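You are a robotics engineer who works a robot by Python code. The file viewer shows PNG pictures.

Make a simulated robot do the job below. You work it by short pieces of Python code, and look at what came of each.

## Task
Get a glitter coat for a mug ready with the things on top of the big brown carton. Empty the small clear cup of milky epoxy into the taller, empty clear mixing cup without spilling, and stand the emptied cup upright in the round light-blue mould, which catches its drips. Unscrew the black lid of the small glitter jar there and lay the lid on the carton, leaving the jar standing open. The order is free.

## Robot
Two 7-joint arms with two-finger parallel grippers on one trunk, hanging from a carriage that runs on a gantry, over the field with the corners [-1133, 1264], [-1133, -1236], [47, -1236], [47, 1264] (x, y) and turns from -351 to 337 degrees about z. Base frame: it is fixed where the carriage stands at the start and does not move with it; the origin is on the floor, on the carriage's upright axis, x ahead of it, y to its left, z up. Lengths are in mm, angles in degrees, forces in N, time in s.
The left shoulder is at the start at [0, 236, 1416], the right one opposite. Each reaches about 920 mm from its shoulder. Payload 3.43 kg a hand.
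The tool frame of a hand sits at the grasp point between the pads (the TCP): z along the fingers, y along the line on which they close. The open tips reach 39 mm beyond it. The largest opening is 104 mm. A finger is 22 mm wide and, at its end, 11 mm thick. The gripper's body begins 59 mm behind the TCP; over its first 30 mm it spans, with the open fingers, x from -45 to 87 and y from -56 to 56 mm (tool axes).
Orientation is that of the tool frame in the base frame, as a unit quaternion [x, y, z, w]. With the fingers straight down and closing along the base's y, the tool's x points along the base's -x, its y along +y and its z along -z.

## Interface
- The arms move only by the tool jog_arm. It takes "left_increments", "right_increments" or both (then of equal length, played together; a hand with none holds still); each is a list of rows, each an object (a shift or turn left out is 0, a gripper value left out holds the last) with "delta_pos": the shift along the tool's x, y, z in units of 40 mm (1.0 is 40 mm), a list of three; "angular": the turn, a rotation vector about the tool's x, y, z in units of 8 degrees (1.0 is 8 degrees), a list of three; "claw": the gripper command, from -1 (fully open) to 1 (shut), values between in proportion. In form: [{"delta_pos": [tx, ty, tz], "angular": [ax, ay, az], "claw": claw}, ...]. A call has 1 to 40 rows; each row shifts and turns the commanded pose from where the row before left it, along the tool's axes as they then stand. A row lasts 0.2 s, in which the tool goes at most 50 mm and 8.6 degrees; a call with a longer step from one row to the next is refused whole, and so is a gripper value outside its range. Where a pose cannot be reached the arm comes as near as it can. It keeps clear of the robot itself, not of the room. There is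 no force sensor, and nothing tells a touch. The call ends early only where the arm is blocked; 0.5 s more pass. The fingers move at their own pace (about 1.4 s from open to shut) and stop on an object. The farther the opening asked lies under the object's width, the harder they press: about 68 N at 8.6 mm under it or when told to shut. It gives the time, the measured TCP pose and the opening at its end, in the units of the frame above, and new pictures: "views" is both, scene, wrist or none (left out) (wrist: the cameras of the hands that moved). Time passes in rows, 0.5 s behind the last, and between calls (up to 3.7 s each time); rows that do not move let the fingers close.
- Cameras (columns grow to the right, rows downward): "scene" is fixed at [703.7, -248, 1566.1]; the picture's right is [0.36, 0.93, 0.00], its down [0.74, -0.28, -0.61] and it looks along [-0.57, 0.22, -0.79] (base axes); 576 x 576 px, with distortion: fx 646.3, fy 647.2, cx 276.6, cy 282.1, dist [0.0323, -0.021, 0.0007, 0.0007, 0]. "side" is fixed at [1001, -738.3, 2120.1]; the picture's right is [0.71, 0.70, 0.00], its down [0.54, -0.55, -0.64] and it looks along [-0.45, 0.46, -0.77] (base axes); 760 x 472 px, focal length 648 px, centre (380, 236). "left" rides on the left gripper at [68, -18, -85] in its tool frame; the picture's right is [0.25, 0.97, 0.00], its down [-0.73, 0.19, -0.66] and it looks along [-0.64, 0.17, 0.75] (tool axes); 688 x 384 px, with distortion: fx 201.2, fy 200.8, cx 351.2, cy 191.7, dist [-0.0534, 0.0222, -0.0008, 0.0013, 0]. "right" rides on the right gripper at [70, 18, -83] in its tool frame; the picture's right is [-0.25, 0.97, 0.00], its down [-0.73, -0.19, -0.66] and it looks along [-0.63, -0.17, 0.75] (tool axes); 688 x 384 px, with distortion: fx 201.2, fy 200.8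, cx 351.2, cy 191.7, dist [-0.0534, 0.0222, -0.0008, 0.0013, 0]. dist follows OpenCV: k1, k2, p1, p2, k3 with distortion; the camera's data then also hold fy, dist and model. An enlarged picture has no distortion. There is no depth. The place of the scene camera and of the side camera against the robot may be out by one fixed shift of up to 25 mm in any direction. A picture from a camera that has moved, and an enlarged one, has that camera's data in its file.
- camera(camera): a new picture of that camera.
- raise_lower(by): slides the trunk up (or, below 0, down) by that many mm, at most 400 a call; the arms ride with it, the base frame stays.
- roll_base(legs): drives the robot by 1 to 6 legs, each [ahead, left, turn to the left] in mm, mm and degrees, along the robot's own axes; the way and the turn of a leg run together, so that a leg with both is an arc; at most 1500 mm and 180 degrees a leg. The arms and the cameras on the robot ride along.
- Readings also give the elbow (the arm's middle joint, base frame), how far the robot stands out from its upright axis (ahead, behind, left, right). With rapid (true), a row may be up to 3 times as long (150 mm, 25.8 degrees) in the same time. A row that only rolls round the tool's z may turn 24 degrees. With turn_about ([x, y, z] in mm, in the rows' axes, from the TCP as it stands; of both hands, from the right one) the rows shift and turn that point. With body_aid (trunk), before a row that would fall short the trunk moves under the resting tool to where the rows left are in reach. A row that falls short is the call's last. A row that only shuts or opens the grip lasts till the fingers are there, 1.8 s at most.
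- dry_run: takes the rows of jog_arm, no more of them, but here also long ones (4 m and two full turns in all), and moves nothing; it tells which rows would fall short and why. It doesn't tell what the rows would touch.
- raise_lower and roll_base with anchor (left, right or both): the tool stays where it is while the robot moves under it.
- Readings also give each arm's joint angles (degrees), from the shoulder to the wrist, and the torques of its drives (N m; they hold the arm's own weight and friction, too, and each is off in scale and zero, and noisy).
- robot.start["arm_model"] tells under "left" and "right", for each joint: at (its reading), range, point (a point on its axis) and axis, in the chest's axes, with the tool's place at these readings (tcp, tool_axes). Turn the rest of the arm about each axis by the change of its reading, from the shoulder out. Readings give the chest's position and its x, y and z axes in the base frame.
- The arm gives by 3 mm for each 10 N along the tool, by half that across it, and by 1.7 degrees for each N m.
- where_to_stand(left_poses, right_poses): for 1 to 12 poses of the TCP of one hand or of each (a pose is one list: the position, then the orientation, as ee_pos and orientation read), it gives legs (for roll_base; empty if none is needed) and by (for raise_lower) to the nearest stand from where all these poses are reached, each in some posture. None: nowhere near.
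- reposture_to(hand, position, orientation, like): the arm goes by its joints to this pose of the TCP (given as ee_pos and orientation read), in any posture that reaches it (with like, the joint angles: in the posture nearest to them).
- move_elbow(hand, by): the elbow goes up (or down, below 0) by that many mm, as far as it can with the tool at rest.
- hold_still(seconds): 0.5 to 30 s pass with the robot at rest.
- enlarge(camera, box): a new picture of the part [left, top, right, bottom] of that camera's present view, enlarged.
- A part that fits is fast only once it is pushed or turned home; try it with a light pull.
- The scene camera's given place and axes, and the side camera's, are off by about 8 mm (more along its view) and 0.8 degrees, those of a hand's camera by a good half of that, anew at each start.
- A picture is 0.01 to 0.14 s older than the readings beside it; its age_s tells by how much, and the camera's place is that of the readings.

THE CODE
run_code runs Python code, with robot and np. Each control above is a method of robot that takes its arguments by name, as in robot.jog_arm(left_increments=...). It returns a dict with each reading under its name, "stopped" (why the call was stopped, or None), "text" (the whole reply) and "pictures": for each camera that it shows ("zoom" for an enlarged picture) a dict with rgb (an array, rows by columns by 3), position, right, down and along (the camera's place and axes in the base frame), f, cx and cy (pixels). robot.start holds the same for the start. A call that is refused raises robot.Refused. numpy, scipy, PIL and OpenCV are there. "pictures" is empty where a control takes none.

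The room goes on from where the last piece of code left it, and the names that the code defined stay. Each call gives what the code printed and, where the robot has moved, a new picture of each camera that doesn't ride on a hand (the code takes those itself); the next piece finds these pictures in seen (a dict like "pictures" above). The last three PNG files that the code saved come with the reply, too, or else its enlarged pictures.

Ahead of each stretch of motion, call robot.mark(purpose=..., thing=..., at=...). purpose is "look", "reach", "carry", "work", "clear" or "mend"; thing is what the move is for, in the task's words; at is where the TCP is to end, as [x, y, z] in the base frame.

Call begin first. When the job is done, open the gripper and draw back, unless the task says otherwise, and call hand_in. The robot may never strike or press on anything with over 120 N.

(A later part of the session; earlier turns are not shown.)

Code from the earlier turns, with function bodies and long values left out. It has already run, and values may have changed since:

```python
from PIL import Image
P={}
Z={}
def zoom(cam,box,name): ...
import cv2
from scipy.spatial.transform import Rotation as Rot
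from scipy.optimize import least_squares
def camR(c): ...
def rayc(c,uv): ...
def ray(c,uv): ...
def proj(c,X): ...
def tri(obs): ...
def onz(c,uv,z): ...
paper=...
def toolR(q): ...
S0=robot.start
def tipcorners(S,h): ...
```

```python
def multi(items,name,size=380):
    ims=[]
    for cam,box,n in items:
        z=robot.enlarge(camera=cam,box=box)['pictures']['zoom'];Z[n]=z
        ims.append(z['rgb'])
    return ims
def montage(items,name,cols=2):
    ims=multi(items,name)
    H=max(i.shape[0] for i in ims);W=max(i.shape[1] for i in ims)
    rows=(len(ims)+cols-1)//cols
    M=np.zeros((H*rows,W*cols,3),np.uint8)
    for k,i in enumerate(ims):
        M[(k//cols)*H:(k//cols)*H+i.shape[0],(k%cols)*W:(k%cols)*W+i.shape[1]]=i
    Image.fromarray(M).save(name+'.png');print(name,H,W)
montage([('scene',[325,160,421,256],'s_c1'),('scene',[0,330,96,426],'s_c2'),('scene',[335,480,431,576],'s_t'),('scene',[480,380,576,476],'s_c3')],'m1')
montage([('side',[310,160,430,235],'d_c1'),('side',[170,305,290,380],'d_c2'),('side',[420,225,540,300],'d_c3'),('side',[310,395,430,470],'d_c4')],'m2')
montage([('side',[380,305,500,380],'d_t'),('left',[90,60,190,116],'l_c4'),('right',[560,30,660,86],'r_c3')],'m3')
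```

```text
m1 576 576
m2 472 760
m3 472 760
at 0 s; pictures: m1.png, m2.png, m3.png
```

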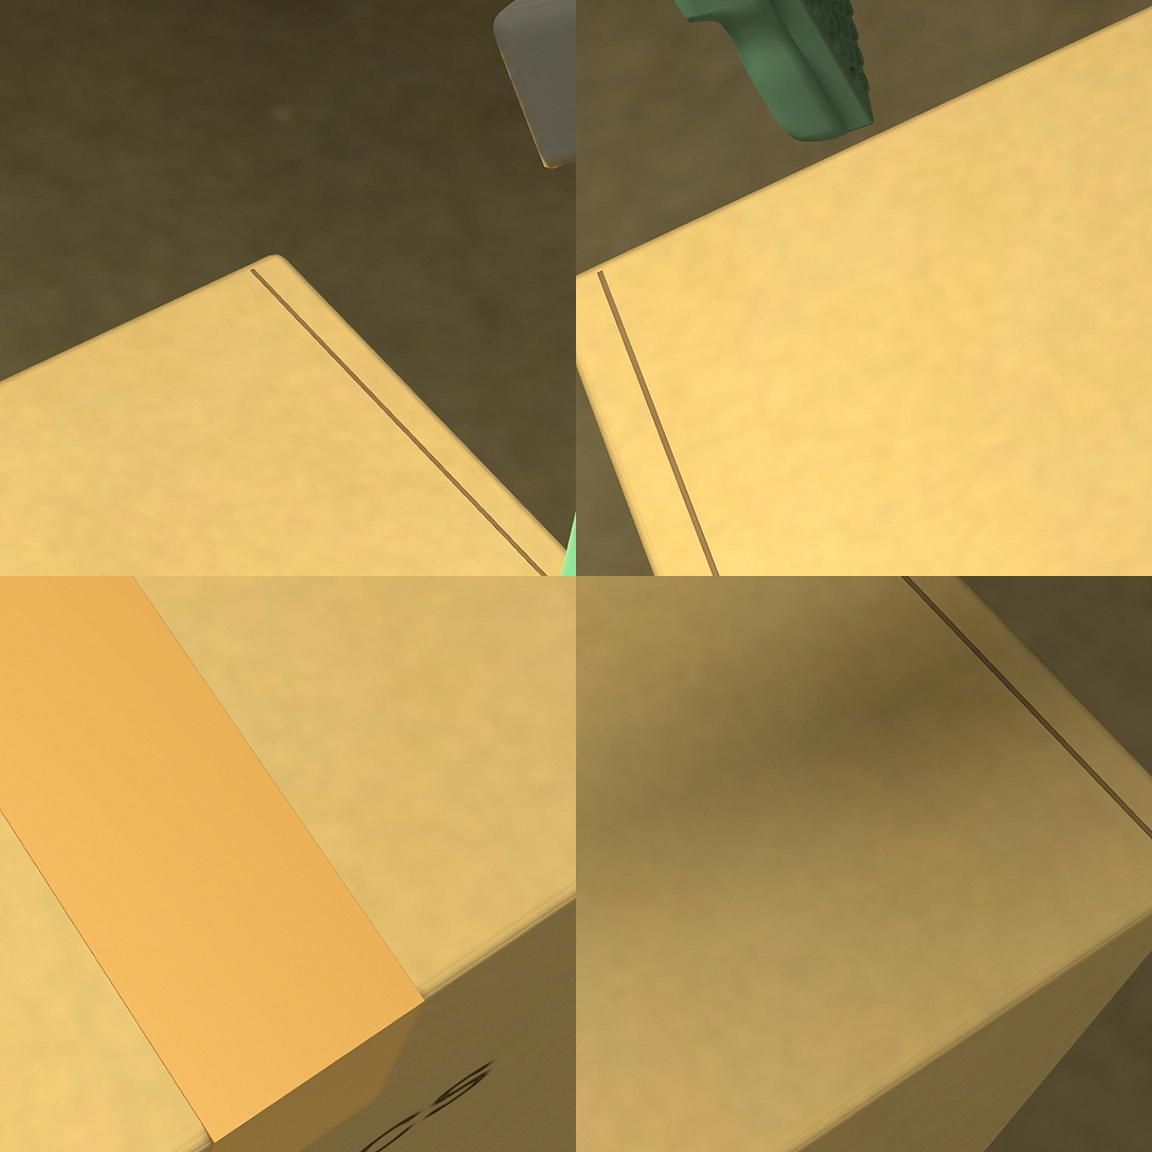

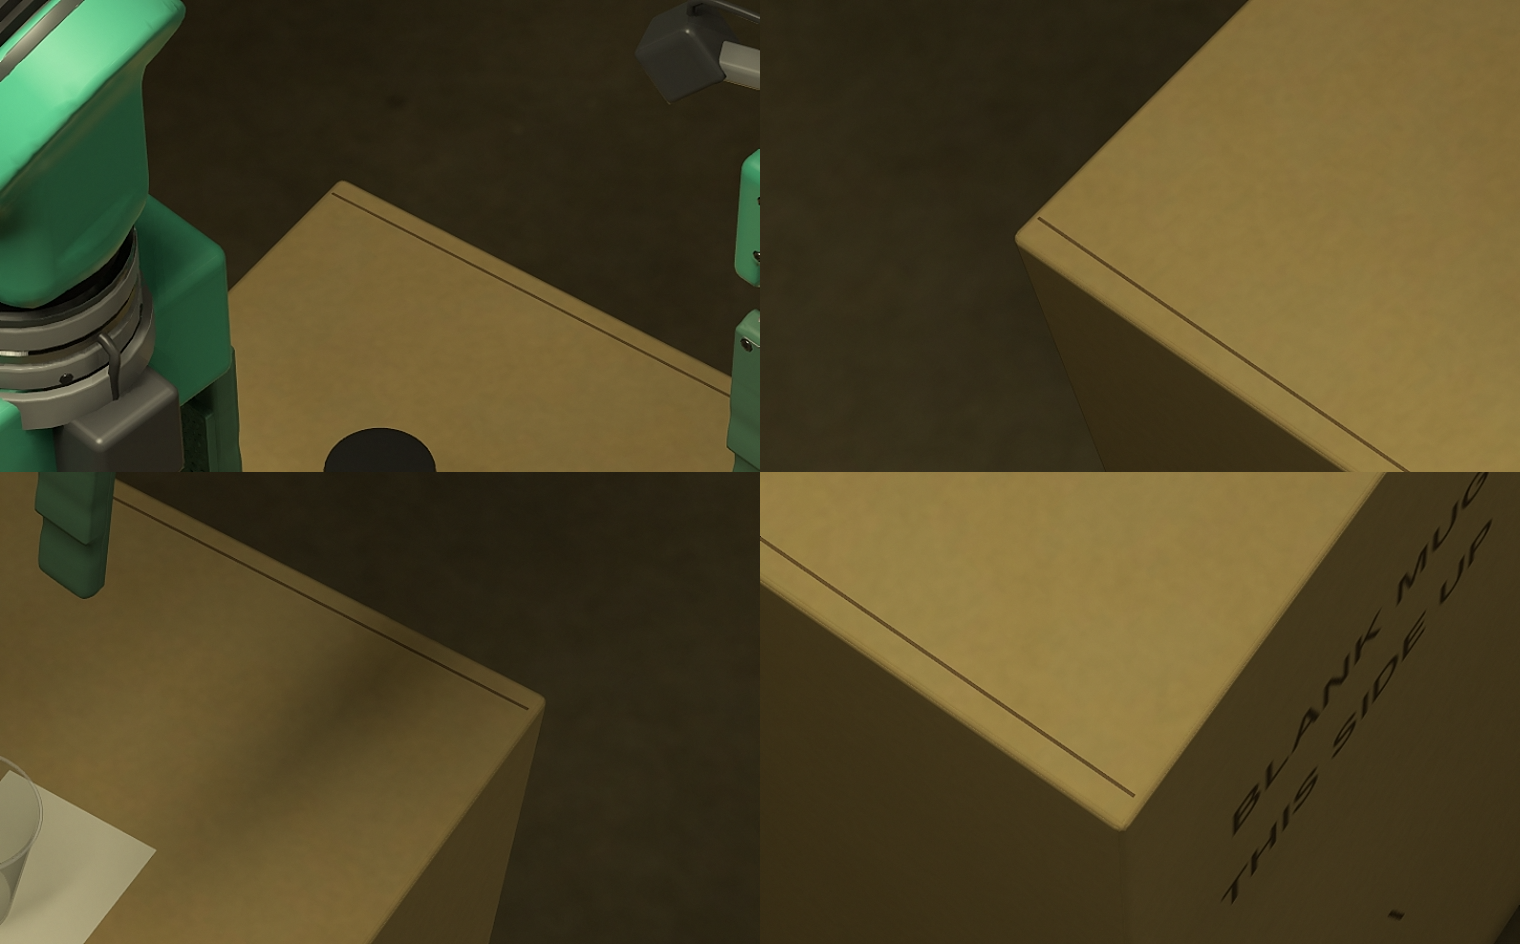

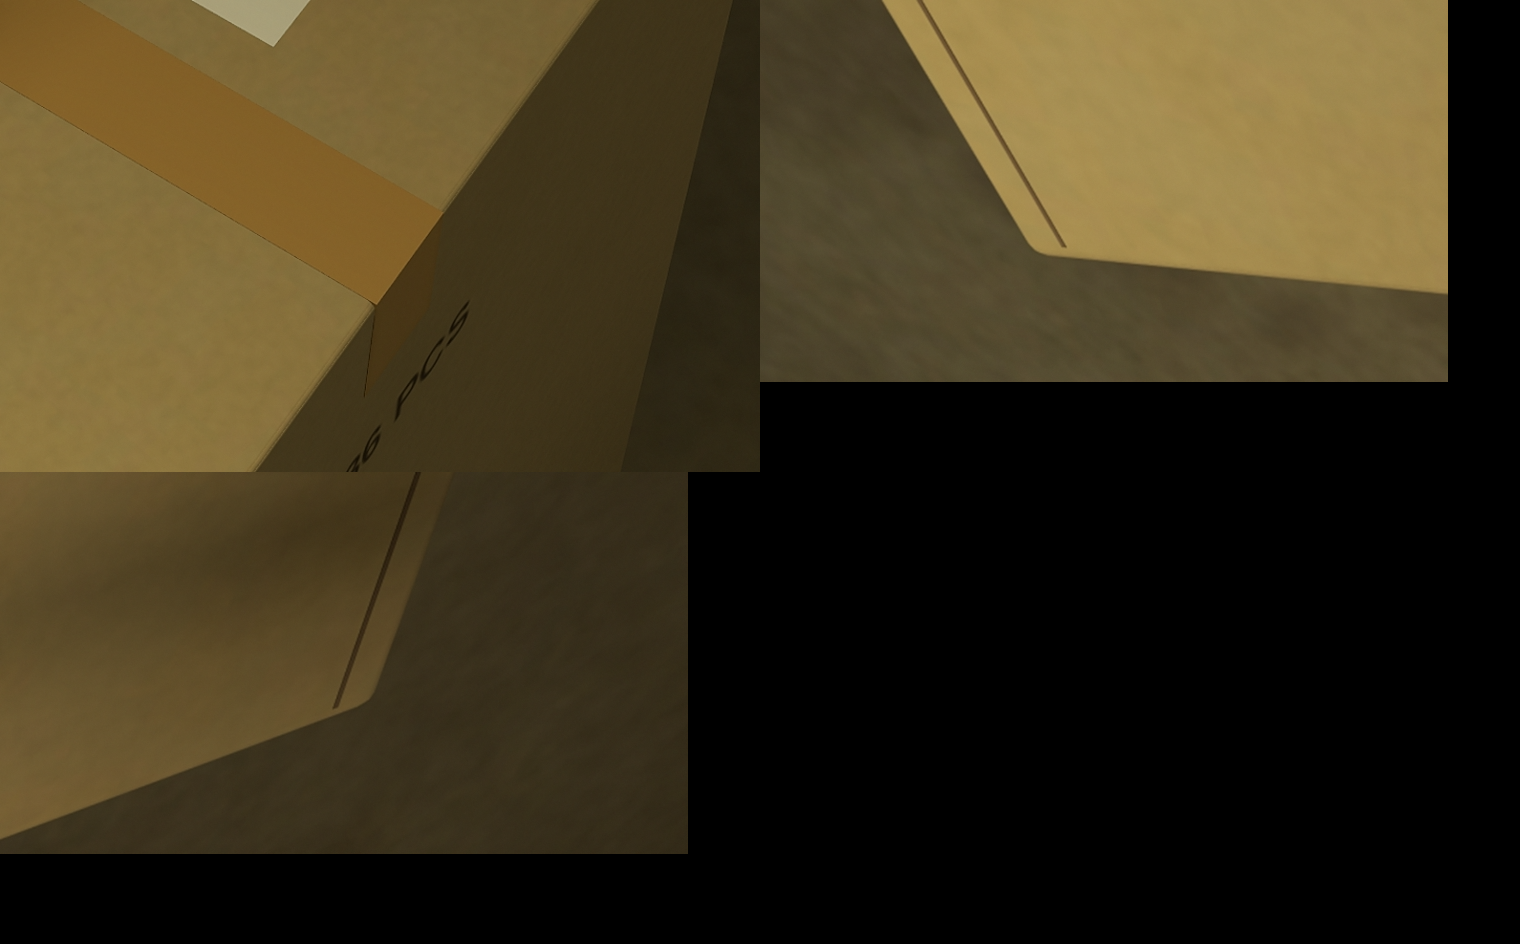

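```python
CAMOF={'s':'scene','d':'side','l':'left','r':'right'}
ties={k:dict(v) for k,v in paper.items()}
ties.update(c1=dict(s_c1=(252,269),d_c1=(332,193)),c2=dict(s_c2=(24,272),d_c2=(278,218)),
 c3=dict(d_c3=(528,237),l_tips=(575.5,71),r_c3=(335,236)),c4=dict(d_c4=(375,324),l_c4=(304,247),r_tips=(303,223)),
 t1=dict(s_t=(424,424),d_t=(444,213),l_tips=(213,41.5)),t2=dict(s_t=(214,567),d_t=(377,305),l_tips=(146,37)))
known=[('s_lf','left',(-1,-1),(335,519)),('s_rf2','right',(-1,1),(305,523)),('s_rf1','right',(-1,-1),(298,482)),('s_lf2','left',(-1,1),(257,495)),
('d_rf','right',(-1,-1),(277,411)),('d_rf','right',(-1,1),(531,215)),('d_rf','right',(1,1),(484,179)),
('d_lf','left',(-1,-1),(293,396)),('d_lf','left',(-1,1),(494,227)),('d_lf','left',(1,1),(445,196)),
('l_tips','left',(1,-1),(146,44)),('l_tips','left',(-1,-1),(144,122)),('l_tips','left',(1,1),(551,145)),('l_tips','left',(-1,1),(513,207)),
('r_tips','right',(1,-1),(130,163.5)),('r_tips','right',(-1,-1),(168.5,230)),('r_tips','right',(1,1),(554,57)),('r_tips','right',(-1,1),(554,142))]
known=[(n,h,s,uv,S0) for n,h,s,uv in known]
def fixc(c,e):
    R=camR(c);d=dict(c);d['position']=np.array(c['position'])+R@e[:3]
    R2=R@Rot.from_rotvec(np.radians(e[3:])).as_matrix()
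    d['right'],d['down'],d['along']=R2.T
    return d
names=['scene','side','left','right'];tk=list(ties)
def resid(x,verbose=False):
    E={n:x[6*i:6*i+6] for i,n in enumerate(names)};z0=x[24];pad=x[25:28];pts=x[28:].reshape(-1,2)
    out=[]
    for k,p in zip(tk,pts):
        for n,uv in ties[k].items():
            c=fixc(Z[n],E[CAMOF[n[0]]]);X=np.r_[p,z0+(0.3 if k[0] in 'ABCDt' else 0)]
            r=(proj(c,X)[0]-uv);out+=list(r/1.0)
            if verbose:print(k,n,r)
    for n,h,s,uv,S in known:
        c=fixc(Z[n],E[CAMOF[n[0]]])
        X=np.array(S[h+'_ee_pos'])+toolR(S[h+'_orientation'])@np.array([s[0]*(11+pad[0]),s[1]*(S[h+'_grip_width']/2+pad[1]),39+pad[2]])
        r=proj(c,X)[0]-uv;out+=list(r/(3.0 if n[0] in 'sd' else 1.5))
        if verbose:print(n,s,r)
    for n in names:
        s=(20,0.8) if n in('scene','side') else (4,0.45)
        out+=list(E[n][:3]/s[0])+list(E[n][3:]/s[1])
    out+=list(pad/1.0)
    return np.array(out)
x0=np.r_[np.zeros(24),770,0,0,0,np.concatenate([onz(Z[list(ties[k])[0]],list(ties[k].values())[0],770)[:2] for k in tk])]
sol=least_squares(resid,x0);x=sol.x;resid(x,True)
E={n:x[6*i:6*i+6] for i,n in enumerate(names)};z0=x[24]
print(E,z0,x[25:28],dict(zip(tk,x[28:].reshape(-1,2))))
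cov=np.linalg.inv(sol.jac.T@sol.jac);print(np.sqrt(np.diag(cov))[24:],sol.cost)
for n in ['scene','side']:print(camR(P[n])@E[n][:3])
```

```text
A s_mix [0.37 0.09]
A d_jar [-0.54  0.29]
A l_paper [-0.21 -0.16]
A r_paper [0.26 0.03]
B s_mix [-0.51 -0.45]
B d_jar [ 0.6  -0.41]
B l_paper [0.39 0.15]
B r_paper [-0.29  0.51]
C s_mix [-0.12  0.19]
C d_jar [ 0.22 -0.6 ]
C l_paper [-0.36  0.23]
C r_paper [ 0.12 -0.41]
D s_mix [-0.   -0.13]
D d_jar [-0.06  0.41]
D l_paper [-0.25  0.32]
D r_paper [ 0.24 -0.41]
c1 s_c1 [0.07 0.07]
c1 d_c1 [-0.14 -0.06]
c2 s_c2 [-0.02 -0.11]
c2 d_c2 [0.09 0.17]
c3 d_c3 [-0.01  0.33]
c3 l_tips [0.59 0.24]
c3 r_c3 [-0.11 -0.14]
c4 d_c4 [-0.36  0.05]
c4 l_c4 [ 0.17 -0.03]
c4 r_tips [0.29 0.51]
t1 s_t [0.04 0.07]
t1 d_t [-0.06 -0.46]
t1 l_tips [-0.58  0.24]
t2 s_t [0.18 0.17]
t2 d_t [0.23 0.09]
t2 l_tips [-0.17 -1.45]
s_lf (-1, -1) [-0.72 -0.35]
s_rf2 (-1, 1) [0.07 1.18]
s_rf1 (-1, -1) [ 0.11 -1.  ]
s_lf2 (-1, 1) [0.13 0.43]
d_rf (-1, -1) [ 0.93 -0.34]
d_rf (-1, 1) [-0.    0.37]
d_rf (1, 1) [0.7  0.17]
d_lf (-1, -1) [0.07 0.04]
d_lf (-1, 1) [-1.44  0.43]
d_lf (1, 1) [0.51 0.16]
l_tips (1, -1) [ 0.18 -0.13]
l_tips (-1, -1) [-0.32  1.18]
l_tips (1, 1) [-0.38 -0.44]
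l_tips (-1, 1) [ 0.82 -0.65]
r_tips (1, -1) [-0.12 -0.39]
r_tips (-1, -1) [-0.43 -0.74]
r_tips (1, 1) [0.1  0.51]
r_tips (-1, 1) [0.12 0.93]
{'scene': array([-5.32, 23.17, 18.18, -0.27, -0.64,  1.33]), 'side': array([-2.51, 20.84,  3.78,  0.11,  0.07,  0.34]), 'left': array([-5.35,  0.79, -0.52,  0.1 ,  0.01,  0.08]), 'right': array([ 1.39,  7.46,  4.46, -0.29,  0.13, -0.21])} 780.3453758848652 [-0.45  0.59  0.04] {'A': array([404.71, -64.47]), 'B': array([388.93,  33.9 ]), 'C': array([457.73,  44.86]), 'D': array([473.47, -53.49]), 'c1': array([ 75.91, 133.96]), 'c2': array([ 169.95, -452.85]), 'c3': array([520.83, 204.62]), 'c4': array([ 614.59, -381.78]), 't1': array([568.31, -64.39]), 't2': array([ 576.07, -111.53])}
[1.6  0.14 0.19 0.94 0.77 0.48 0.81 0.65 0.73 0.64 0.7  0.48 1.58 1.17 1.42 1.07 0.87 0.96 0.86 0.65 0.68 0.5  0.68 0.45] 12.894574102574982
[  4.87  -7.57 -28.55]
[  7.68 -11.42 -16.29]
at 0 s; pictures: none, as the robot has not moved
```

```python
def C(n): return fixc(Z[n],E[CAMOF[n[0]]])
def fitcircle(obs,guess,fixz=None,fixxy=None):
    def f(p):
        cx,cy,z,r=p
        if fixz is not None:z=fixz
        if fixxy is not None:cx,cy=fixxy
        out=[]
        for n,pts in obs.items():
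            c=C(n)
            for uv in pts:
                X=onz(c,uv,z);out.append(np.hypot(X[0]-cx,X[1]-cy)-r)
        return np.r_[out,1e-5*(p-np.array(guess))]
    s=least_squares(f,guess);p=s.x.copy()
    if fixz is not None:p[2]=fixz
    if fixxy is not None:p[:2]=fixxy
    return p,np.abs(s.fun).max()
cup_rim,e=fitcircle({'s_cup':[(155,290),(288,153),(412,270),(278,406),(190,195),(380,190)],'d_cup':[(412,378),(462,335),(511,377),(461,421)],'r_cup':[(261,215),(360,99),(451,200),(350,313)]},[420,-240,820,22]);print('cup rim',cup_rim,e)
print('cup liq',fitcircle({'s_cup':[(194,315),(298,212),(391,298)],'d_cup':[(423.5,397),(463,363),(501.5,395)],'r_cup':[(279,198),(356,112),(423,188),(346,274)]},[420,-240,800,18]))
print('cup base',fitcircle({'s_cup':[(303,421),(270,414),(345,408)],'d_cup':[(462,445),(445,440),(483,438)]},[420,-240,780,15],fixz=z0,fixxy=cup_rim[:2]))
mix_rim,e=fitcircle({'s_mix':[(93,172),(215,64),(355,192),(232,300)],'d_jar':[(387,287),(442,242),(499,287),(443,332)],'l_paper':[(196,108),(304,252),(409,118)],'r_paper':[(279,215),(328,273),(453,135),(405,78)]},[420,-20,840,28]);print('mix rim',mix_rim,e)
print('mix base',fitcircle({'s_mix':[(207,368),(115,290),(160,356),(260,352)],'d_jar':[(440,378),(402,352),(476,356)],'l_paper':[(248,115),(310,198),(371,120),(310,36)]},[420,-20,780,20],fixz=z0+1))
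lid_top,e=fitcircle({'s_jar':[(192,180),(291,100),(396,178),(296,258)],'d_jar':[(205.5,89),(245,58),(285.5,89),(246,120)],'d_rf':[(639,125),(694,82),(750,125)]},[220,0,840,22]);print('lid top',lid_top,e)
print('jar base',fitcircle({'s_jar':[(286,426),(215,404),(355,400)],'d_jar':[(246,191)]},[220,0,780,22],fixz=z0+2))
mould,e=fitcircle({'s_mould':[(64,300),(300,90),(506,265),(272,474)],'d_cup':[(217,147),(312,67),(406,141),(309,221)]},[240,-180,800,50]);print('mould',mould,e)
print('mould inner',fitcircle({'s_mould':[(78,298),(300,102),(493,265),(272,464)]},[240,-180,800,50],fixz=mould[2]))
print('mould base',fitcircle({'s_mould':[(283,508),(170,478),(420,464)],'d_cup':[(308,238)]},[240,-180,780,50],fixz=z0))
```

```text
cup rim [ 426.09 -245.79  818.52   24.17] 0.5089997238267294
cup liq (array([ 426.22, -245.85,  801.23,   18.97]), np.float64(0.12929889305524966))
cup base (array([ 426.09, -245.79,  780.35,   14.88]), np.float64(0.26605712647556423))
mix rim [416.24 -26.5  837.8   30.09] 0.24071222516709057
mix base (array([416.57, -26.56, 781.35,  20.69]), np.float64(0.655835127227963))
lid top [246.83  -6.54 846.87  22.51] 0.9594648519835971
jar base (array([246.33,  -6.64, 782.35,  23.33]), np.float64(0.06376887633057748))
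mould [ 260.45 -193.96  799.01   48.83] 0.3391757423902888
mould inner (array([ 260.73, -194.  ,  799.01,   45.83]), np.float64(0.14398603996124848))
mould base (array([ 261.29, -193.69,  780.35,   46.39]), np.float64(0.1379646928938172))
at 0 s; pictures: none, as the robot has not moved
```

```python
def circ(cx,cy,z,r,n=90):
    a=np.linspace(0,2*np.pi,n);return np.stack([cx+r*np.cos(a),cy+r*np.sin(a),np.full(n,z)],1)
def overlay(c,curves,name,scale=2,crop=None):
    im=np.array(Image.fromarray(c['rgb']).resize((c['rgb'].shape[1]*scale,c['rgb'].shape[0]*scale),Image.BICUBIC))
    cols=[(255,0,0),(0,255,0),(0,128,255),(255,0,255),(0,255,255),(255,255,0)]
    for i,cv in enumerate(curves):
        uv=proj(c,cv)*scale
        for p in uv:
            if np.all(np.abs(p)<1e4):cv2.circle(im,(int(round(p[0])),int(round(p[1]))),1,cols[i%6],-1)
    if crop:im=im[crop[1]*scale:crop[3]*scale,crop[0]*scale:crop[2]*scale]
    Image.fromarray(im).save(name+'.png')
zoom('side',[335,215,405,270],'d_jar2')
cv=[circ(246.6,-6.6,846.5,22.5),circ(246.6,-6.6,833,22.7),circ(246.6,-6.6,782,24),circ(246.6,-6.6,818,24.3)]
overlay(C('s_jar'),cv,'o1',2,(120,60,460,460));overlay(C('d_jar2'),cv,'o2',2,(230,20,530,420))
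```

```text
d_jar2 (472, 760, 3) {'position': array([1001. , -738.3, 2120.1]), 'right': array([0.71, 0.7 , 0.  ]), 'down': array([ 0.54, -0.55, -0.64]), 'along': array([-0.45,  0.46, -0.77]), 'f': 5564.5, 'cx': 465.8, 'cy': 180.2, 'age_s': 0.034}
at 0 s; pictures: d_jar2.png, o1.png, o2.png
```

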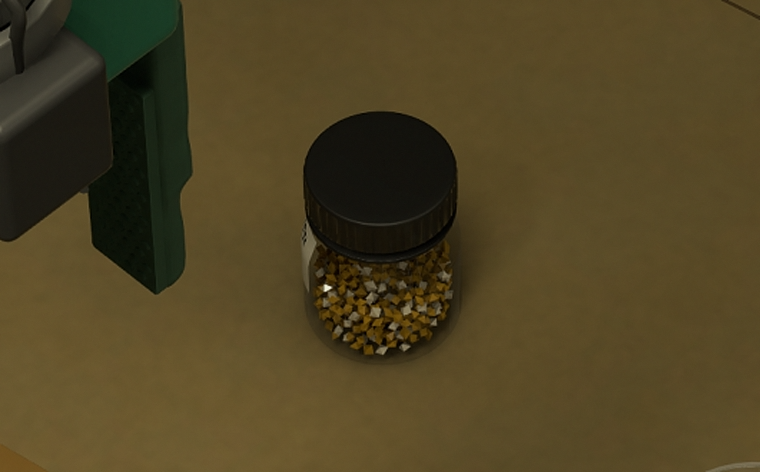

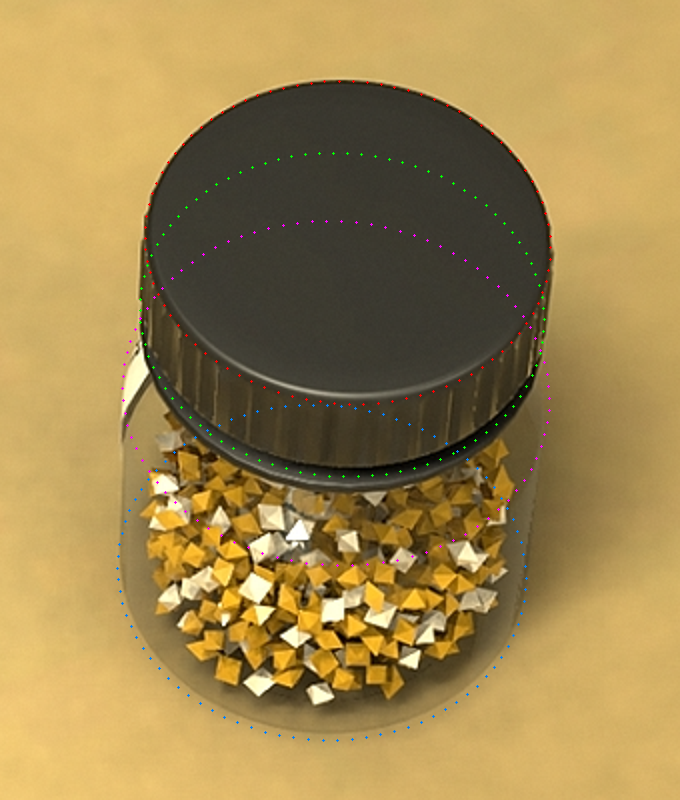

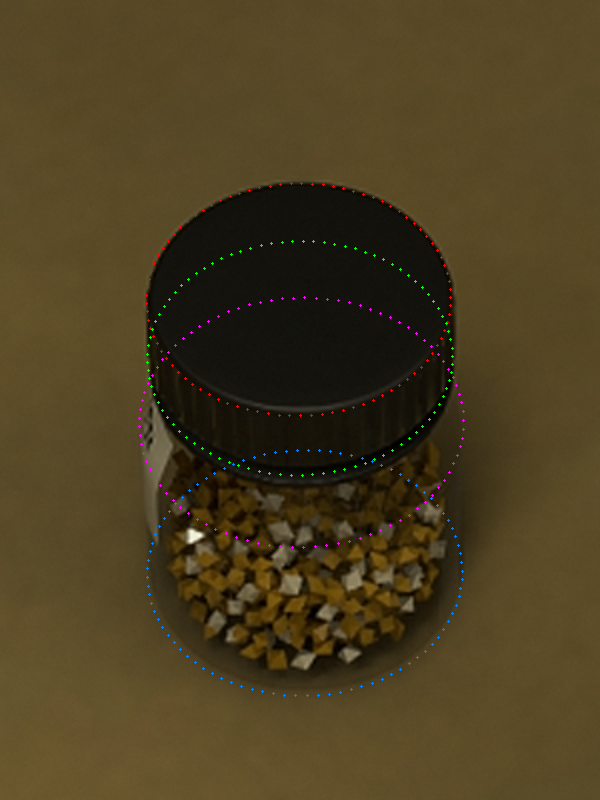

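```python
AM=robot.start['arm_model']
def rotm(a,t):
    K=np.array([[0,-a[2],a[1]],[a[2],0,-a[0]],[-a[1],a[0],0]]);return np.eye(3)+np.sin(t)*K+(1-np.cos(t))*K@K
MOD={}
for h in AM:
    m=AM[h];ax=np.array(m['axis']);ax/=np.linalg.norm(ax,axis=1)[:,None]
    u,s,vt=np.linalg.svd(np.array(m['tool_axes']).T)
    MOD[h]=dict(at=np.array(m['at']),rng=np.array(m['range']),pt=np.array(m['point']),ax=ax,tcp=np.array(m['tcp']),R=u@vt)
def fk(h,q,chest):
    m=MOD[h];R=np.eye(3);t=np.zeros(3);pts=[];axs=[]
    for i in range(7):
        pts.append(R@m['pt'][i]+t+chest);axs.append(R@m['ax'][i])
        Ri=rotm(m['ax'][i],np.radians(q[i]-m['at'][i]));ti=m['pt'][i]-Ri@m['pt'][i]
        t=R@ti+t;R=R@Ri
    return R@m['tcp']+t+chest,R@m['R'],np.array(pts),np.array(axs)
def ik(h,p,R,q0,chest,iters=60,mid=0.02):
    m=MOD[h];q=np.array(q0,float);lo,hi=m['rng'].T;c=(lo+hi)/2;w=(hi-lo)/2
    for it in range(iters):
        P_,R_,pts,axs=fk(h,q,chest)
        e=np.r_[(p-P_)/200,Rot.from_matrix(R@R_.T).as_rotvec()]
        J=np.vstack([np.cross(axs,P_-pts).T/200,axs.T])
        Jp=J.T@np.linalg.inv(J@J.T+1e-4*np.eye(6))
        dq=np.degrees(Jp@e)
        u=(q-c)/w
        if it<iters-8:dq+=(np.eye(7)-Jp@J)@(-mid*100*u**3*3)
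        s=np.abs(dq).max()
        if s>10:dq*=10/s
        q=np.clip(q+dq,lo,hi)
        if np.linalg.norm(e)<1e-4 and s<0.05:break
    P_,R_,pts,axs=fk(h,q,chest)
    return q,np.linalg.norm(p-P_),np.degrees(np.linalg.norm(Rot.from_matrix(R@R_.T).as_rotvec()))
def margin(h,q):
    lo,hi=MOD[h]['rng'].T;return np.minimum(q-lo,hi-q)
def Rside(az,el):
    # fingers point along azimuth az, el degrees below level; camera side (+x) up
    a,e=np.radians([az,el]);z=np.array([np.cos(a)*np.cos(e),np.sin(a)*np.cos(e),-np.sin(e)])
    x=np.array([np.cos(a)*np.sin(e),np.sin(a)*np.sin(e),np.cos(e)]);return np.array([x,np.cross(z,x),z]).T
print(Rside(180,90))
JAR=np.array([246.6,-6.6]);CUP=np.array([426.1,-245.8]);MIX=np.array([416.3,-26.5]);MLD=np.array([260.7,-194.0])
rng_=np.random.default_rng(0)
def allik(h,p,R,chest,n=30):
    lo,hi=MOD[h]['rng'].T;out=[]
    for i in range(n):
        q,ep,er=ik(h,p,R,lo+(hi-lo)*rng_.random(7),chest,80)
        if ep<1 and er<0.5 and not any(np.abs(q-o).max()<25 for o in out):out.append(q)
    return out
for dz in (0,-120,-220):
    ch=np.array([0,0,1415.6+dz]);print('dz',dz)
    for az in(-90,-60,-30):
        R=Rside(az,22);p=np.r_[JAR,804]-28*R[:,2]
        print(' L hold',az,[q.round().tolist() for q in allik('left',p,R,ch,12)])
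    print(' R lid',[q.round().tolist() for q in allik('right',np.r_[JAR,875],Rside(180,90),ch,12)])
    for az in(90,60,30):
        R=Rside(az,32);p=np.r_[CUP,802]-28*R[:,2]
        print(' R cup',az,[q.round().tolist() for q in allik('right',p,R,ch,12)])
        R=Rside(az,147);p=np.r_[MIX,875]-28*R[:,2]
        print(' R pour',az,[q.round().tolist() for q in allik('right',p,R,ch,12)])
```

```text
[[-1.  0. -0.]
 [ 0.  1.  0.]
 [ 0.  0. -1.]]
dz 0
 L hold -90 [[-4.0, -22.0, 6.0, 79.0, -135.0, 92.0, -141.0], [-4.0, -21.0, 4.0, 80.0, 99.0, -92.0, 93.0]]
 L hold -60 [[-20.0, -35.0, -0.0, 93.0, -95.0, 43.0, -127.0], [-20.0, -35.0, 1.0, 92.0, 107.0, -43.0, 76.0]]
 L hold -30 [[-68.0, -37.0, 3.0, 91.0, 71.0, 41.0, 106.0], [-68.0, -49.0, 27.0, 76.0, -91.0, -42.0, -48.0], [-68.0, -34.0, -3.0, 94.0, -87.0, -41.0, -54.0]]
 R lid [[-43.0, -22.0, 15.0, 101.0, 38.0, -115.0, 81.0], [-43.0, -40.0, 51.0, 78.0, 146.0, 107.0, -171.0], [-43.0, -36.0, 42.0, 84.0, 35.0, -109.0, 78.0]]
 R cup 90 [[27.0, 18.0, 11.0, 33.0, 89.0, -117.0, 92.0]]
 R pour 90 []
 R cup 60 [[30.0, -11.0, 23.0, 56.0, 88.0, -94.0, 99.0], [30.0, -6.0, 11.0, 65.0, -149.0, 95.0, -136.0], [30.0, -16.0, 37.0, 45.0, -147.0, 92.0, -139.0]]
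 R pour 60 []
 R cup 30 [[24.0, -20.0, 3.0, 87.0, 80.0, -58.0, 105.0], [24.0, -22.0, 8.0, 84.0, -130.0, 58.0, -107.0], [24.0, -41.0, 51.0, 52.0, 86.0, -55.0, 94.0]]
 R pour 30 []
dz -120
 L hold -90 [[-4.0, -31.0, 6.0, 105.0, -142.0, 99.0, -128.0], [-4.0, -44.0, 32.0, 90.0, 99.0, -98.0, 110.0], [-4.0, -31.0, 7.0, 105.0, 99.0, -99.0, 113.0]]
 L hold -60 [[-20.0, -47.0, 2.0, 118.0, -115.0, 44.0, -102.0], [-20.0, -47.0, 1.0, 118.0, 88.0, -44.0, 101.0]]
 L hold -30 [[-68.0, -47.0, 1.0, 118.0, -66.0, -42.0, -79.0], [-68.0, -47.0, 2.0, 117.0, 92.0, 42.0, 79.0]]
 R lid [[-43.0, -44.0, 58.0, 91.0, 48.0, -132.0, 91.0], [-43.0, -19.0, 16.0, 116.0, 120.0, 148.0, 163.0]]
 R cup 90 [[27.0, -9.0, 57.0, 28.0, 99.0, -131.0, 111.0], [27.0, -0.0, 27.0, 57.0, 107.0, -140.0, 124.0]]
 R pour 90 [[-45.0, 22.0, 45.0, 11.0, 32.0, -164.0, -158.0], [-45.0, 23.0, 49.0, 4.0, 70.0, 157.0, -118.0]]
 R cup 60 [[30.0, -14.0, 14.0, 89.0, -157.0, 109.0, -126.0], [30.0, -14.0, 14.0, 89.0, 93.0, -109.0, 124.0], [30.0, -33.0, 55.0, 59.0, 91.0, -103.0, 115.0]]
 R pour 60 []
 R cup 30 [[24.0, -37.0, 23.0, 99.0, 73.0, -67.0, 125.0]]
 R pour 30 []
dz -220
 L hold -90 [[-4.0, -37.0, 12.0, 119.0, 102.0, -106.0, 129.0], [-4.0, -37.0, 12.0, 119.0, -146.0, 106.0, -118.0]]
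 L hold -60 [[-20.0, -55.0, 7.0, 133.0, -130.0, 49.0, -86.0], [-20.0, -56.0, 8.0, 132.0, 76.0, -49.0, 120.0]]
 L hold -30 [[-68.0, -58.0, 11.0, 131.0, -51.0, -47.0, -95.0], [-68.0, -56.0, 7.0, 133.0, 105.0, 47.0, 60.0]]
 R lid [[-43.0, -49.0, 75.0, 90.0, 67.0, -156.0, 110.0]]
 R cup 90 [[27.0, -19.0, 78.0, 28.0, 110.0, -143.0, 128.0]]
 R pour 90 []
 R cup 60 [[30.0, -39.0, 62.0, 72.0, 95.0, -113.0, 131.0], [30.0, -32.0, 49.0, 81.0, -160.0, 116.0, -122.0], [30.0, -20.0, 26.0, 96.0, 99.0, -119.0, 141.0]]
 R pour 60 []
 R cup 30 [[24.0, -36.0, 20.0, 117.0, -154.0, 79.0, -83.0], [24.0, -45.0, 34.0, 108.0, 71.0, -77.0, 140.0]]
 R pour 30 []
at 0 s; pictures: none, as the robot has not moved
```

```python
def boxedges(lo,hi,n=12,R=np.eye(3),t=np.zeros(3)):
    pts=[];lo=np.array(lo,float);hi=np.array(hi,float)
    for a in range(3):
        b,c=[i for i in range(3) if i!=a]
        for vb in(lo[b],hi[b]):
            for vc in(lo[c],hi[c]):
                p=np.zeros((n,3));p[:,a]=np.linspace(lo[a],hi[a],n);p[:,b]=vb;p[:,c]=vc;pts.append(p)
    return np.vstack(pts)@R.T+t
def handparts(h,w):
    s=-1 if h=='left' else 1
    Rc=np.array([[-0.25*s,0.97,0],[-0.73,-0.19*s,-0.66],[-0.635,-0.17*s,0.752]]).T
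    parts={'f1':np.vstack([boxedges([-11,w/2,12],[11,w/2+11,39]),boxedges([-12,w/2,-48],[12,w/2+17,12])]),
     'f2':np.vstack([boxedges([-11,-w/2-11,12],[11,-w/2,39]),boxedges([-12,-w/2-17,-48],[12,-w/2,12])]),
     'body':boxedges([-25,-56,-108],[25,56,-59]),'box':boxedges([-45,-16,-100],[-25,16,-68]),
     'cam':boxedges([-14,-14,-26],[14,14,0],R=Rc,t=np.array([69,18*s,-84.])),
     'wrist':np.vstack([circ(0,0,z,42,24) for z in(-110,-140,-170)]+[circ(0,0,z,55,24) for z in(-200,-230,-260)])}
    return parts
def world(parts,p,R):return {k:v@R.T+p for k,v in parts.items()}
zoom('side',[395,110,500,255],'d_lh');zoom('scene',[376,130,576,370],'s_lh')
pl=world(handparts('left',104),np.array(S0['left_ee_pos']),toolR(S0['left_orientation']))
overlay(C('d_lh'),list(pl.values()),'o1',2,(200,0,560,472));overlay(C('s_lh'),list(pl.values()),'o2',2)
```

```text
d_lh (472, 760, 3) {'position': array([1001. , -738.3, 2120.1]), 'right': array([0.71, 0.7 , 0.  ]), 'down': array([ 0.54, -0.55, -0.64]), 'along': array([-0.45,  0.46, -0.77]), 'f': 2110.7, 'cx': 160.3, 'cy': 410.2, 'age_s': 0.034}
s_lh (576, 576, 3) {'position': array([ 703.7, -248. , 1566.1]), 'right': array([0.36, 0.93, 0.  ]), 'down': array([ 0.74, -0.28, -0.61]), 'along': array([-0.57,  0.22, -0.79]), 'f': 1556.3, 'cx': -146.9, 'cy': 364.9, 'age_s': 0.038}
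at 0 s; pictures: s_lh.png, o1.png, o2.png
```

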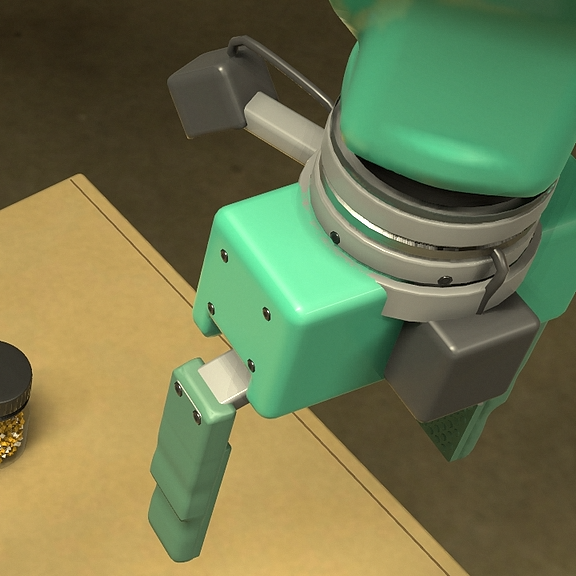

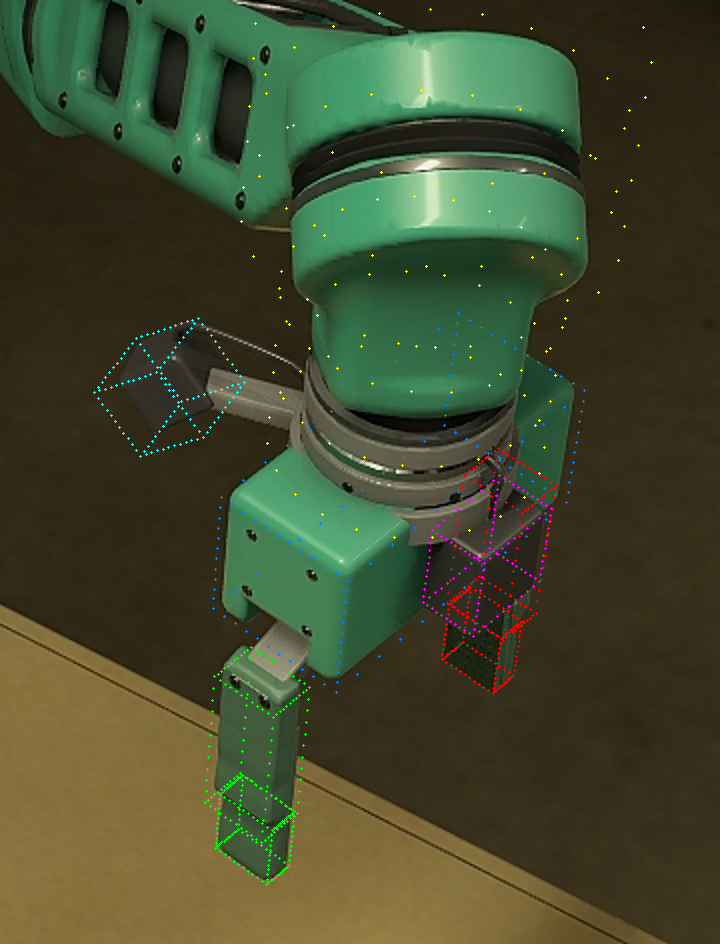

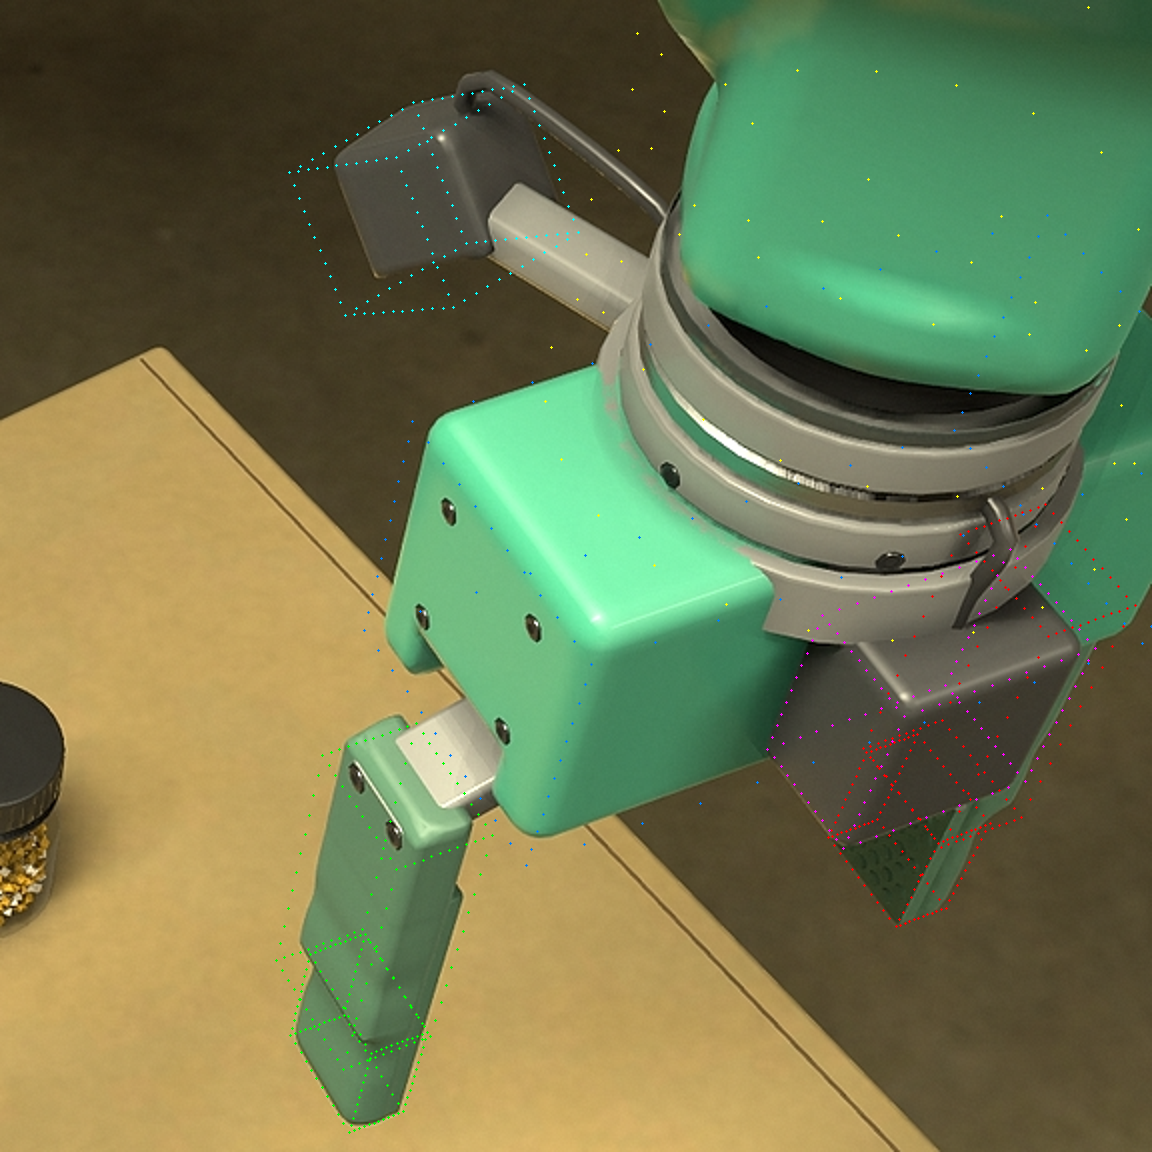

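```python
from scipy.spatial import cKDTree
from scipy.spatial.transform import Slerp
ST=dict(robot.start)
def upd(r):
    global ST
    ST={**ST,**{k:v for k,v in r.items() if k not in('pictures','text')}};return r
def pose(h):return np.array(ST[h+'_ee_pos'],float),toolR(ST[h+'_orientation'])
def joints(h):return np.array(ST[h+'_joint angles'],float)
def chest():return np.array(ST['chest position'],float)
def claw(w):return float(np.clip(1-w/52.,-1,1))
def torows(p,R,path,ws=None):
    rows=[]
    for i,(p2,R2) in enumerate(path):
        d=R.T@(p2-p)/40;a=np.degrees(Rot.from_matrix(R.T@R2).as_rotvec())/8
        row={'delta_pos':[float(v) for v in d],'angular':[float(v) for v in a]}
        if ws is not None and ws[i] is not None:row['claw']=claw(ws[i])
        rows.append(row);p,R=p2,R2
    return rows
def rowmax(rows):return max(np.linalg.norm(r['delta_pos'])*40 for r in rows),max(np.linalg.norm(r['angular'])*8 for r in rows)
def ease(n,a=0.25,b=0.3):
    t=(np.arange(n*20)+.5)/(n*20);v=np.minimum(1,np.minimum(t/max(a,1e-6),(1-t)/max(b,1e-6)));s=np.cumsum(v);return (s/s[-1])[19::20]
def bez(P,s):
    P=[np.array(p,float) for p in P]
    while len(P)>1:P=[(1-s)*a+s*b for a,b in zip(P,P[1:])]
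    return P[0]
def slerp(R1,R2,s):return R1@Rot.from_rotvec(s*Rot.from_matrix(R1.T@R2).as_rotvec()).as_matrix()
def Rz(d):return rotm(np.array([0,0,1.]),np.radians(d))
OBJ={'jar':(JAR,24,848),'cup':(CUP,24.5,819),'mix':(MIX,30.5,838),'mould':(MLD,49,799.5)}
def clear(h,p,R,w,skip=()):
    X=np.vstack(list(world(handparts(h,w),p,R).values()));out={'top':X[:,2].min()-z0}
    for k,(c,r,zt) in OBJ.items():
        if k in skip:continue
        dr=np.hypot(X[:,0]-c[0],X[:,1]-c[1])-r;dz=X[:,2]-zt
        out[k]=np.where((dr<0)&(dz<0),np.maximum(dr,dz),np.hypot(np.maximum(dr,0),np.maximum(dz,0))).min()
    return {k:round(float(v)) for k,v in out.items()}
def trace(h,path,q=None,ws=None,every=3,skip=()):
    q=joints(h) if q is None else q
    for i,(p,R) in enumerate(path):
        q,ep,er=ik(h,p,R,q,chest(),30)
        if i%every==0 or i==len(path)-1 or ep>1:
            print(i,p.round(),q.round(),'err %.1f %.1f'%(ep,er),clear(h,p,R,104 if ws is None else ws[i],skip))
    return q
RL=Rside(-25,20);pL=np.r_[JAR,804]-29*RL[:,2]
qL,_,_=ik('left',pL,RL,[-68,-37,3,91,71,41,106],chest());print(qL,fk('left',qL,chest())[2].round())
print(clear('left',pL,RL,80))
XL=np.vstack(list(world(handparts('left',47),pL,RL).values()));T=cKDTree(XL)
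for yaw in range(0,360,30):
    R=Rside(yaw,90);pr=world(handparts('right',45),np.r_[JAR,837+39],R)
    print(yaw,{k:round(T.query(v)[0].min()) for k,v in pr.items()})
for yaw in (180,200,220):
    print(yaw,ik('right',np.r_[JAR,876],Rside(yaw,90),[-43,-40,51,78,146,107,150],chest()))
```

```text
[-75.07 -34.35   2.75  88.43  72.27  53.9  102.96] [[   0.  236. 1518.]
 [   0.  236. 1416.]
 [ -23.  324. 1282.]
 [ -37.  375. 1125.]
 [ -16.  297. 1027.]
 [  39.   90.  887.]
 [  99.   62.  863.]]
{'top': 10, 'jar': 16, 'cup': 242, 'mix': 119, 'mould': 89}
0 {'f1': 20, 'f2': 11, 'body': 34, 'box': 35, 'cam': 138, 'wrist': 62}
30 {'f1': 24, 'f2': 11, 'body': 17, 'box': 52, 'cam': 124, 'wrist': 62}
60 {'f1': 29, 'f2': 13, 'body': 21, 'box': 65, 'cam': 101, 'wrist': 62}
90 {'f1': 26, 'f2': 10, 'body': 19, 'box': 79, 'cam': 70, 'wrist': 62}
120 {'f1': 21, 'f2': 10, 'body': 40, 'box': 92, 'cam': 31, 'wrist': 62}
150 {'f1': 16, 'f2': 15, 'body': 48, 'box': 98, 'cam': 12, 'wrist': 62}
180 {'f1': 11, 'f2': 20, 'body': 34, 'box': 91, 'cam': 17, 'wrist': 62}
210 {'f1': 11, 'f2': 24, 'body': 17, 'box': 78, 'cam': 55, 'wrist': 62}
240 {'f1': 13, 'f2': 29, 'body': 21, 'box': 64, 'cam': 85, 'wrist': 62}
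270 {'f1': 10, 'f2': 26, 'body': 19, 'box': 49, 'cam': 109, 'wrist': 62}
300 {'f1': 10, 'f2': 21, 'body': 40, 'box': 34, 'cam': 127, 'wrist': 62}
330 {'f1': 15, 'f2': 16, 'body': 48, 'box': 35, 'cam': 139, 'wrist': 62}
180 (array([-43.  , -15.1 ,   2.11, 108.22, 140.73, 117.1 , 172.  ]), np.float64(0.014469392214388012), np.float64(11.730985560663179))
200 (array([-42.99, -21.07,  13.64, 101.74, 141.47, 115.74, 164.47]), np.float64(6.593343036816633e-07), np.float64(4.0376351493023053e-07))
220 (array([-42.99, -22.68,  16.75,  99.92, 141.73, 115.25, 144.73]), np.float64(4.978498327314288e-07), np.float64(3.091004225865288e-07))
at 0 s; pictures: none, as the robot has not moved
```

```python
p0,R0=pose('left');q0=joints('left')
n=34;s=ease(n,0.15,0.3)
def Rj(h,qa,qb,u):return fk(h,qa+(qb-qa)*u,chest())[1]
fw=np.array([np.cos(np.radians(-25)),np.sin(np.radians(-25)),0])
ctrl=[p0,np.array([380,150,1060.]),pL-200*fw+[0,30,110],pL-110*RL[:,2],pL]
sr=ease(n-6,0.12,0.2);sr=np.r_[sr,np.ones(6)]
pathL=[(bez(ctrl,a),Rj('left',q0,qL,b)) for a,b in zip(s,sr)]
pathL[-1]=(pL,RL)
wsL=[104]*14+[78]*(n-14)
trace('left',pathL,ws=wsL,every=2)
rowsL=torows(p0,R0,pathL,wsL);print(rowmax(rowsL))
r=robot.dry_run(left_increments=rowsL);print(r['text'])
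pr,Rr=pose('right')
pLid=np.r_[JAR,876.]
pathR=[(pr,Rr)]*12+[(pLid+[0,0,80],Rside(200,90)),(pLid,Rside(200,90))]+[(pLid,Rside(200+40*i,90)) for i in range(1,9)]
pl_=[pathL[i] for i in (2,5,8,11,14,17,20,23,26,29,31,33)];pl_+= [pl_[-1]]*(len(pathR)-12)
r=robot.dry_run(left_increments=torows(p0,R0,pl_,[47]*len(pl_)),right_increments=torows(pr,Rr,pathR,[45]*len(pathR)));print(r['text'])
```

```text
0 [ 474.    9. 1088.] [-26.  11.  34.  71. 110. 158. 136.] err 0.0 0.0 {'top': 267, 'jar': 279, 'cup': 286, 'mix': 211, 'mould': 317}
2 [ 461.   25. 1084.] [-27.   1.  50.  63. 108. 154. 133.] err 0.0 0.0 {'top': 257, 'jar': 257, 'cup': 290, 'mix': 199, 'mould': 308}
4 [ 429.   52. 1073.] [-31. -12.  60.  64. 100. 150. 124.] err 0.0 0.0 {'top': 236, 'jar': 215, 'cup': 298, 'mix': 179, 'mould': 295}
6 [ 381.   77. 1054.] [-36. -25.  58.  76.  92. 147. 116.] err 0.0 0.0 {'top': 210, 'jar': 171, 'cup': 316, 'mix': 160, 'mould': 282}
8 [ 330.   92. 1031.] [-44. -32.  46.  93.  85. 143. 111.] err 0.0 0.0 {'top': 181, 'jar': 137, 'cup': 339, 'mix': 166, 'mould': 270}
10 [ 279.  100. 1006.] [-54. -33.  28. 107.  80. 139. 109.] err 0.0 0.0 {'top': 153, 'jar': 116, 'cup': 360, 'mix': 192, 'mould': 268}
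12 [234. 102. 979.] [-67. -34.  15. 113.  75. 138. 108.] err 0.0 0.0 {'top': 127, 'jar': 116, 'cup': 372, 'mix': 215, 'mould': 263}
14 [197.  98. 953.] [-81. -36.  10. 112.  70. 138. 106.] err 0.0 0.0 {'top': 113, 'jar': 121, 'cup': 380, 'mix': 207, 'mould': 256}
16 [170.  89. 927.] [-93. -36.   7. 107.  67. 138. 103.] err 0.0 0.0 {'top': 92, 'jar': 100, 'cup': 364, 'mix': 203, 'mould': 249}
18 [154.  78. 902.] [-103.  -35.    5.  103.   68.  133.  100.] err 0.0 0.0 {'top': 74, 'jar': 69, 'cup': 347, 'mix': 202, 'mould': 219}
20 [149.  64. 879.] [-107.  -36.    3.  100.   72.  122.   98.] err 3.1 0.8 {'top': 59, 'jar': 46, 'cup': 332, 'mix': 203, 'mould': 187}
21 [151.  57. 869.] [-107.  -36.    2.   98.   74.  114.   98.] err 5.5 1.3 {'top': 53, 'jar': 41, 'cup': 324, 'mix': 202, 'mould': 173}
22 [156.  49. 859.] [-107.  -37.    1.   98.   75.  104.   97.] err 0.0 0.0 {'top': 47, 'jar': 37, 'cup': 317, 'mix': 199, 'mould': 160}
24 [171.  34. 842.] [-98. -38.   0.  97.  77.  84.  97.] err 0.0 0.0 {'top': 35, 'jar': 26, 'cup': 296, 'mix': 181, 'mould': 137}
26 [189.  22. 829.] [-88. -38.   0.  95.  76.  67.  99.] err 0.0 0.0 {'top': 25, 'jar': 20, 'cup': 277, 'mix': 156, 'mould': 118}
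28 [205.  13. 821.] [-81. -36.   1.  92.  74.  60. 101.] err 0.0 0.0 {'top': 17, 'jar': 15, 'cup': 260, 'mix': 138, 'mould': 103}
30 [216.   8. 816.] [-77. -35.   1.  90.  73.  56. 102.] err 0.0 0.0 {'top': 12, 'jar': 15, 'cup': 249, 'mix': 126, 'mould': 95}
32 [221.   5. 814.] [-75. -34.   2.  89.  72.  54. 103.] err 0.0 0.0 {'top': 10, 'jar': 15, 'cup': 243, 'mix': 119, 'mould': 91}
33 [222.   5. 814.] [-75. -34.   2.  89.  72.  54. 103.] err 0.0 0.0 {'top': 10, 'jar': 15, 'cup': 242, 'mix': 119, 'mould': 90}
(np.float64(29.263961435026452), np.float64(9.167680738868643))
left hand would fall short: row 21, 22 (row 21: joint 1 at its end (1 is at the shoulder); short by 3.0 mm and 2.0 degrees; another posture of the arm reaches the last pose; with body_aid the robot looks for a place from which the rows are in reach)
every row is in reach
at 0 s; pictures: scene, side
```

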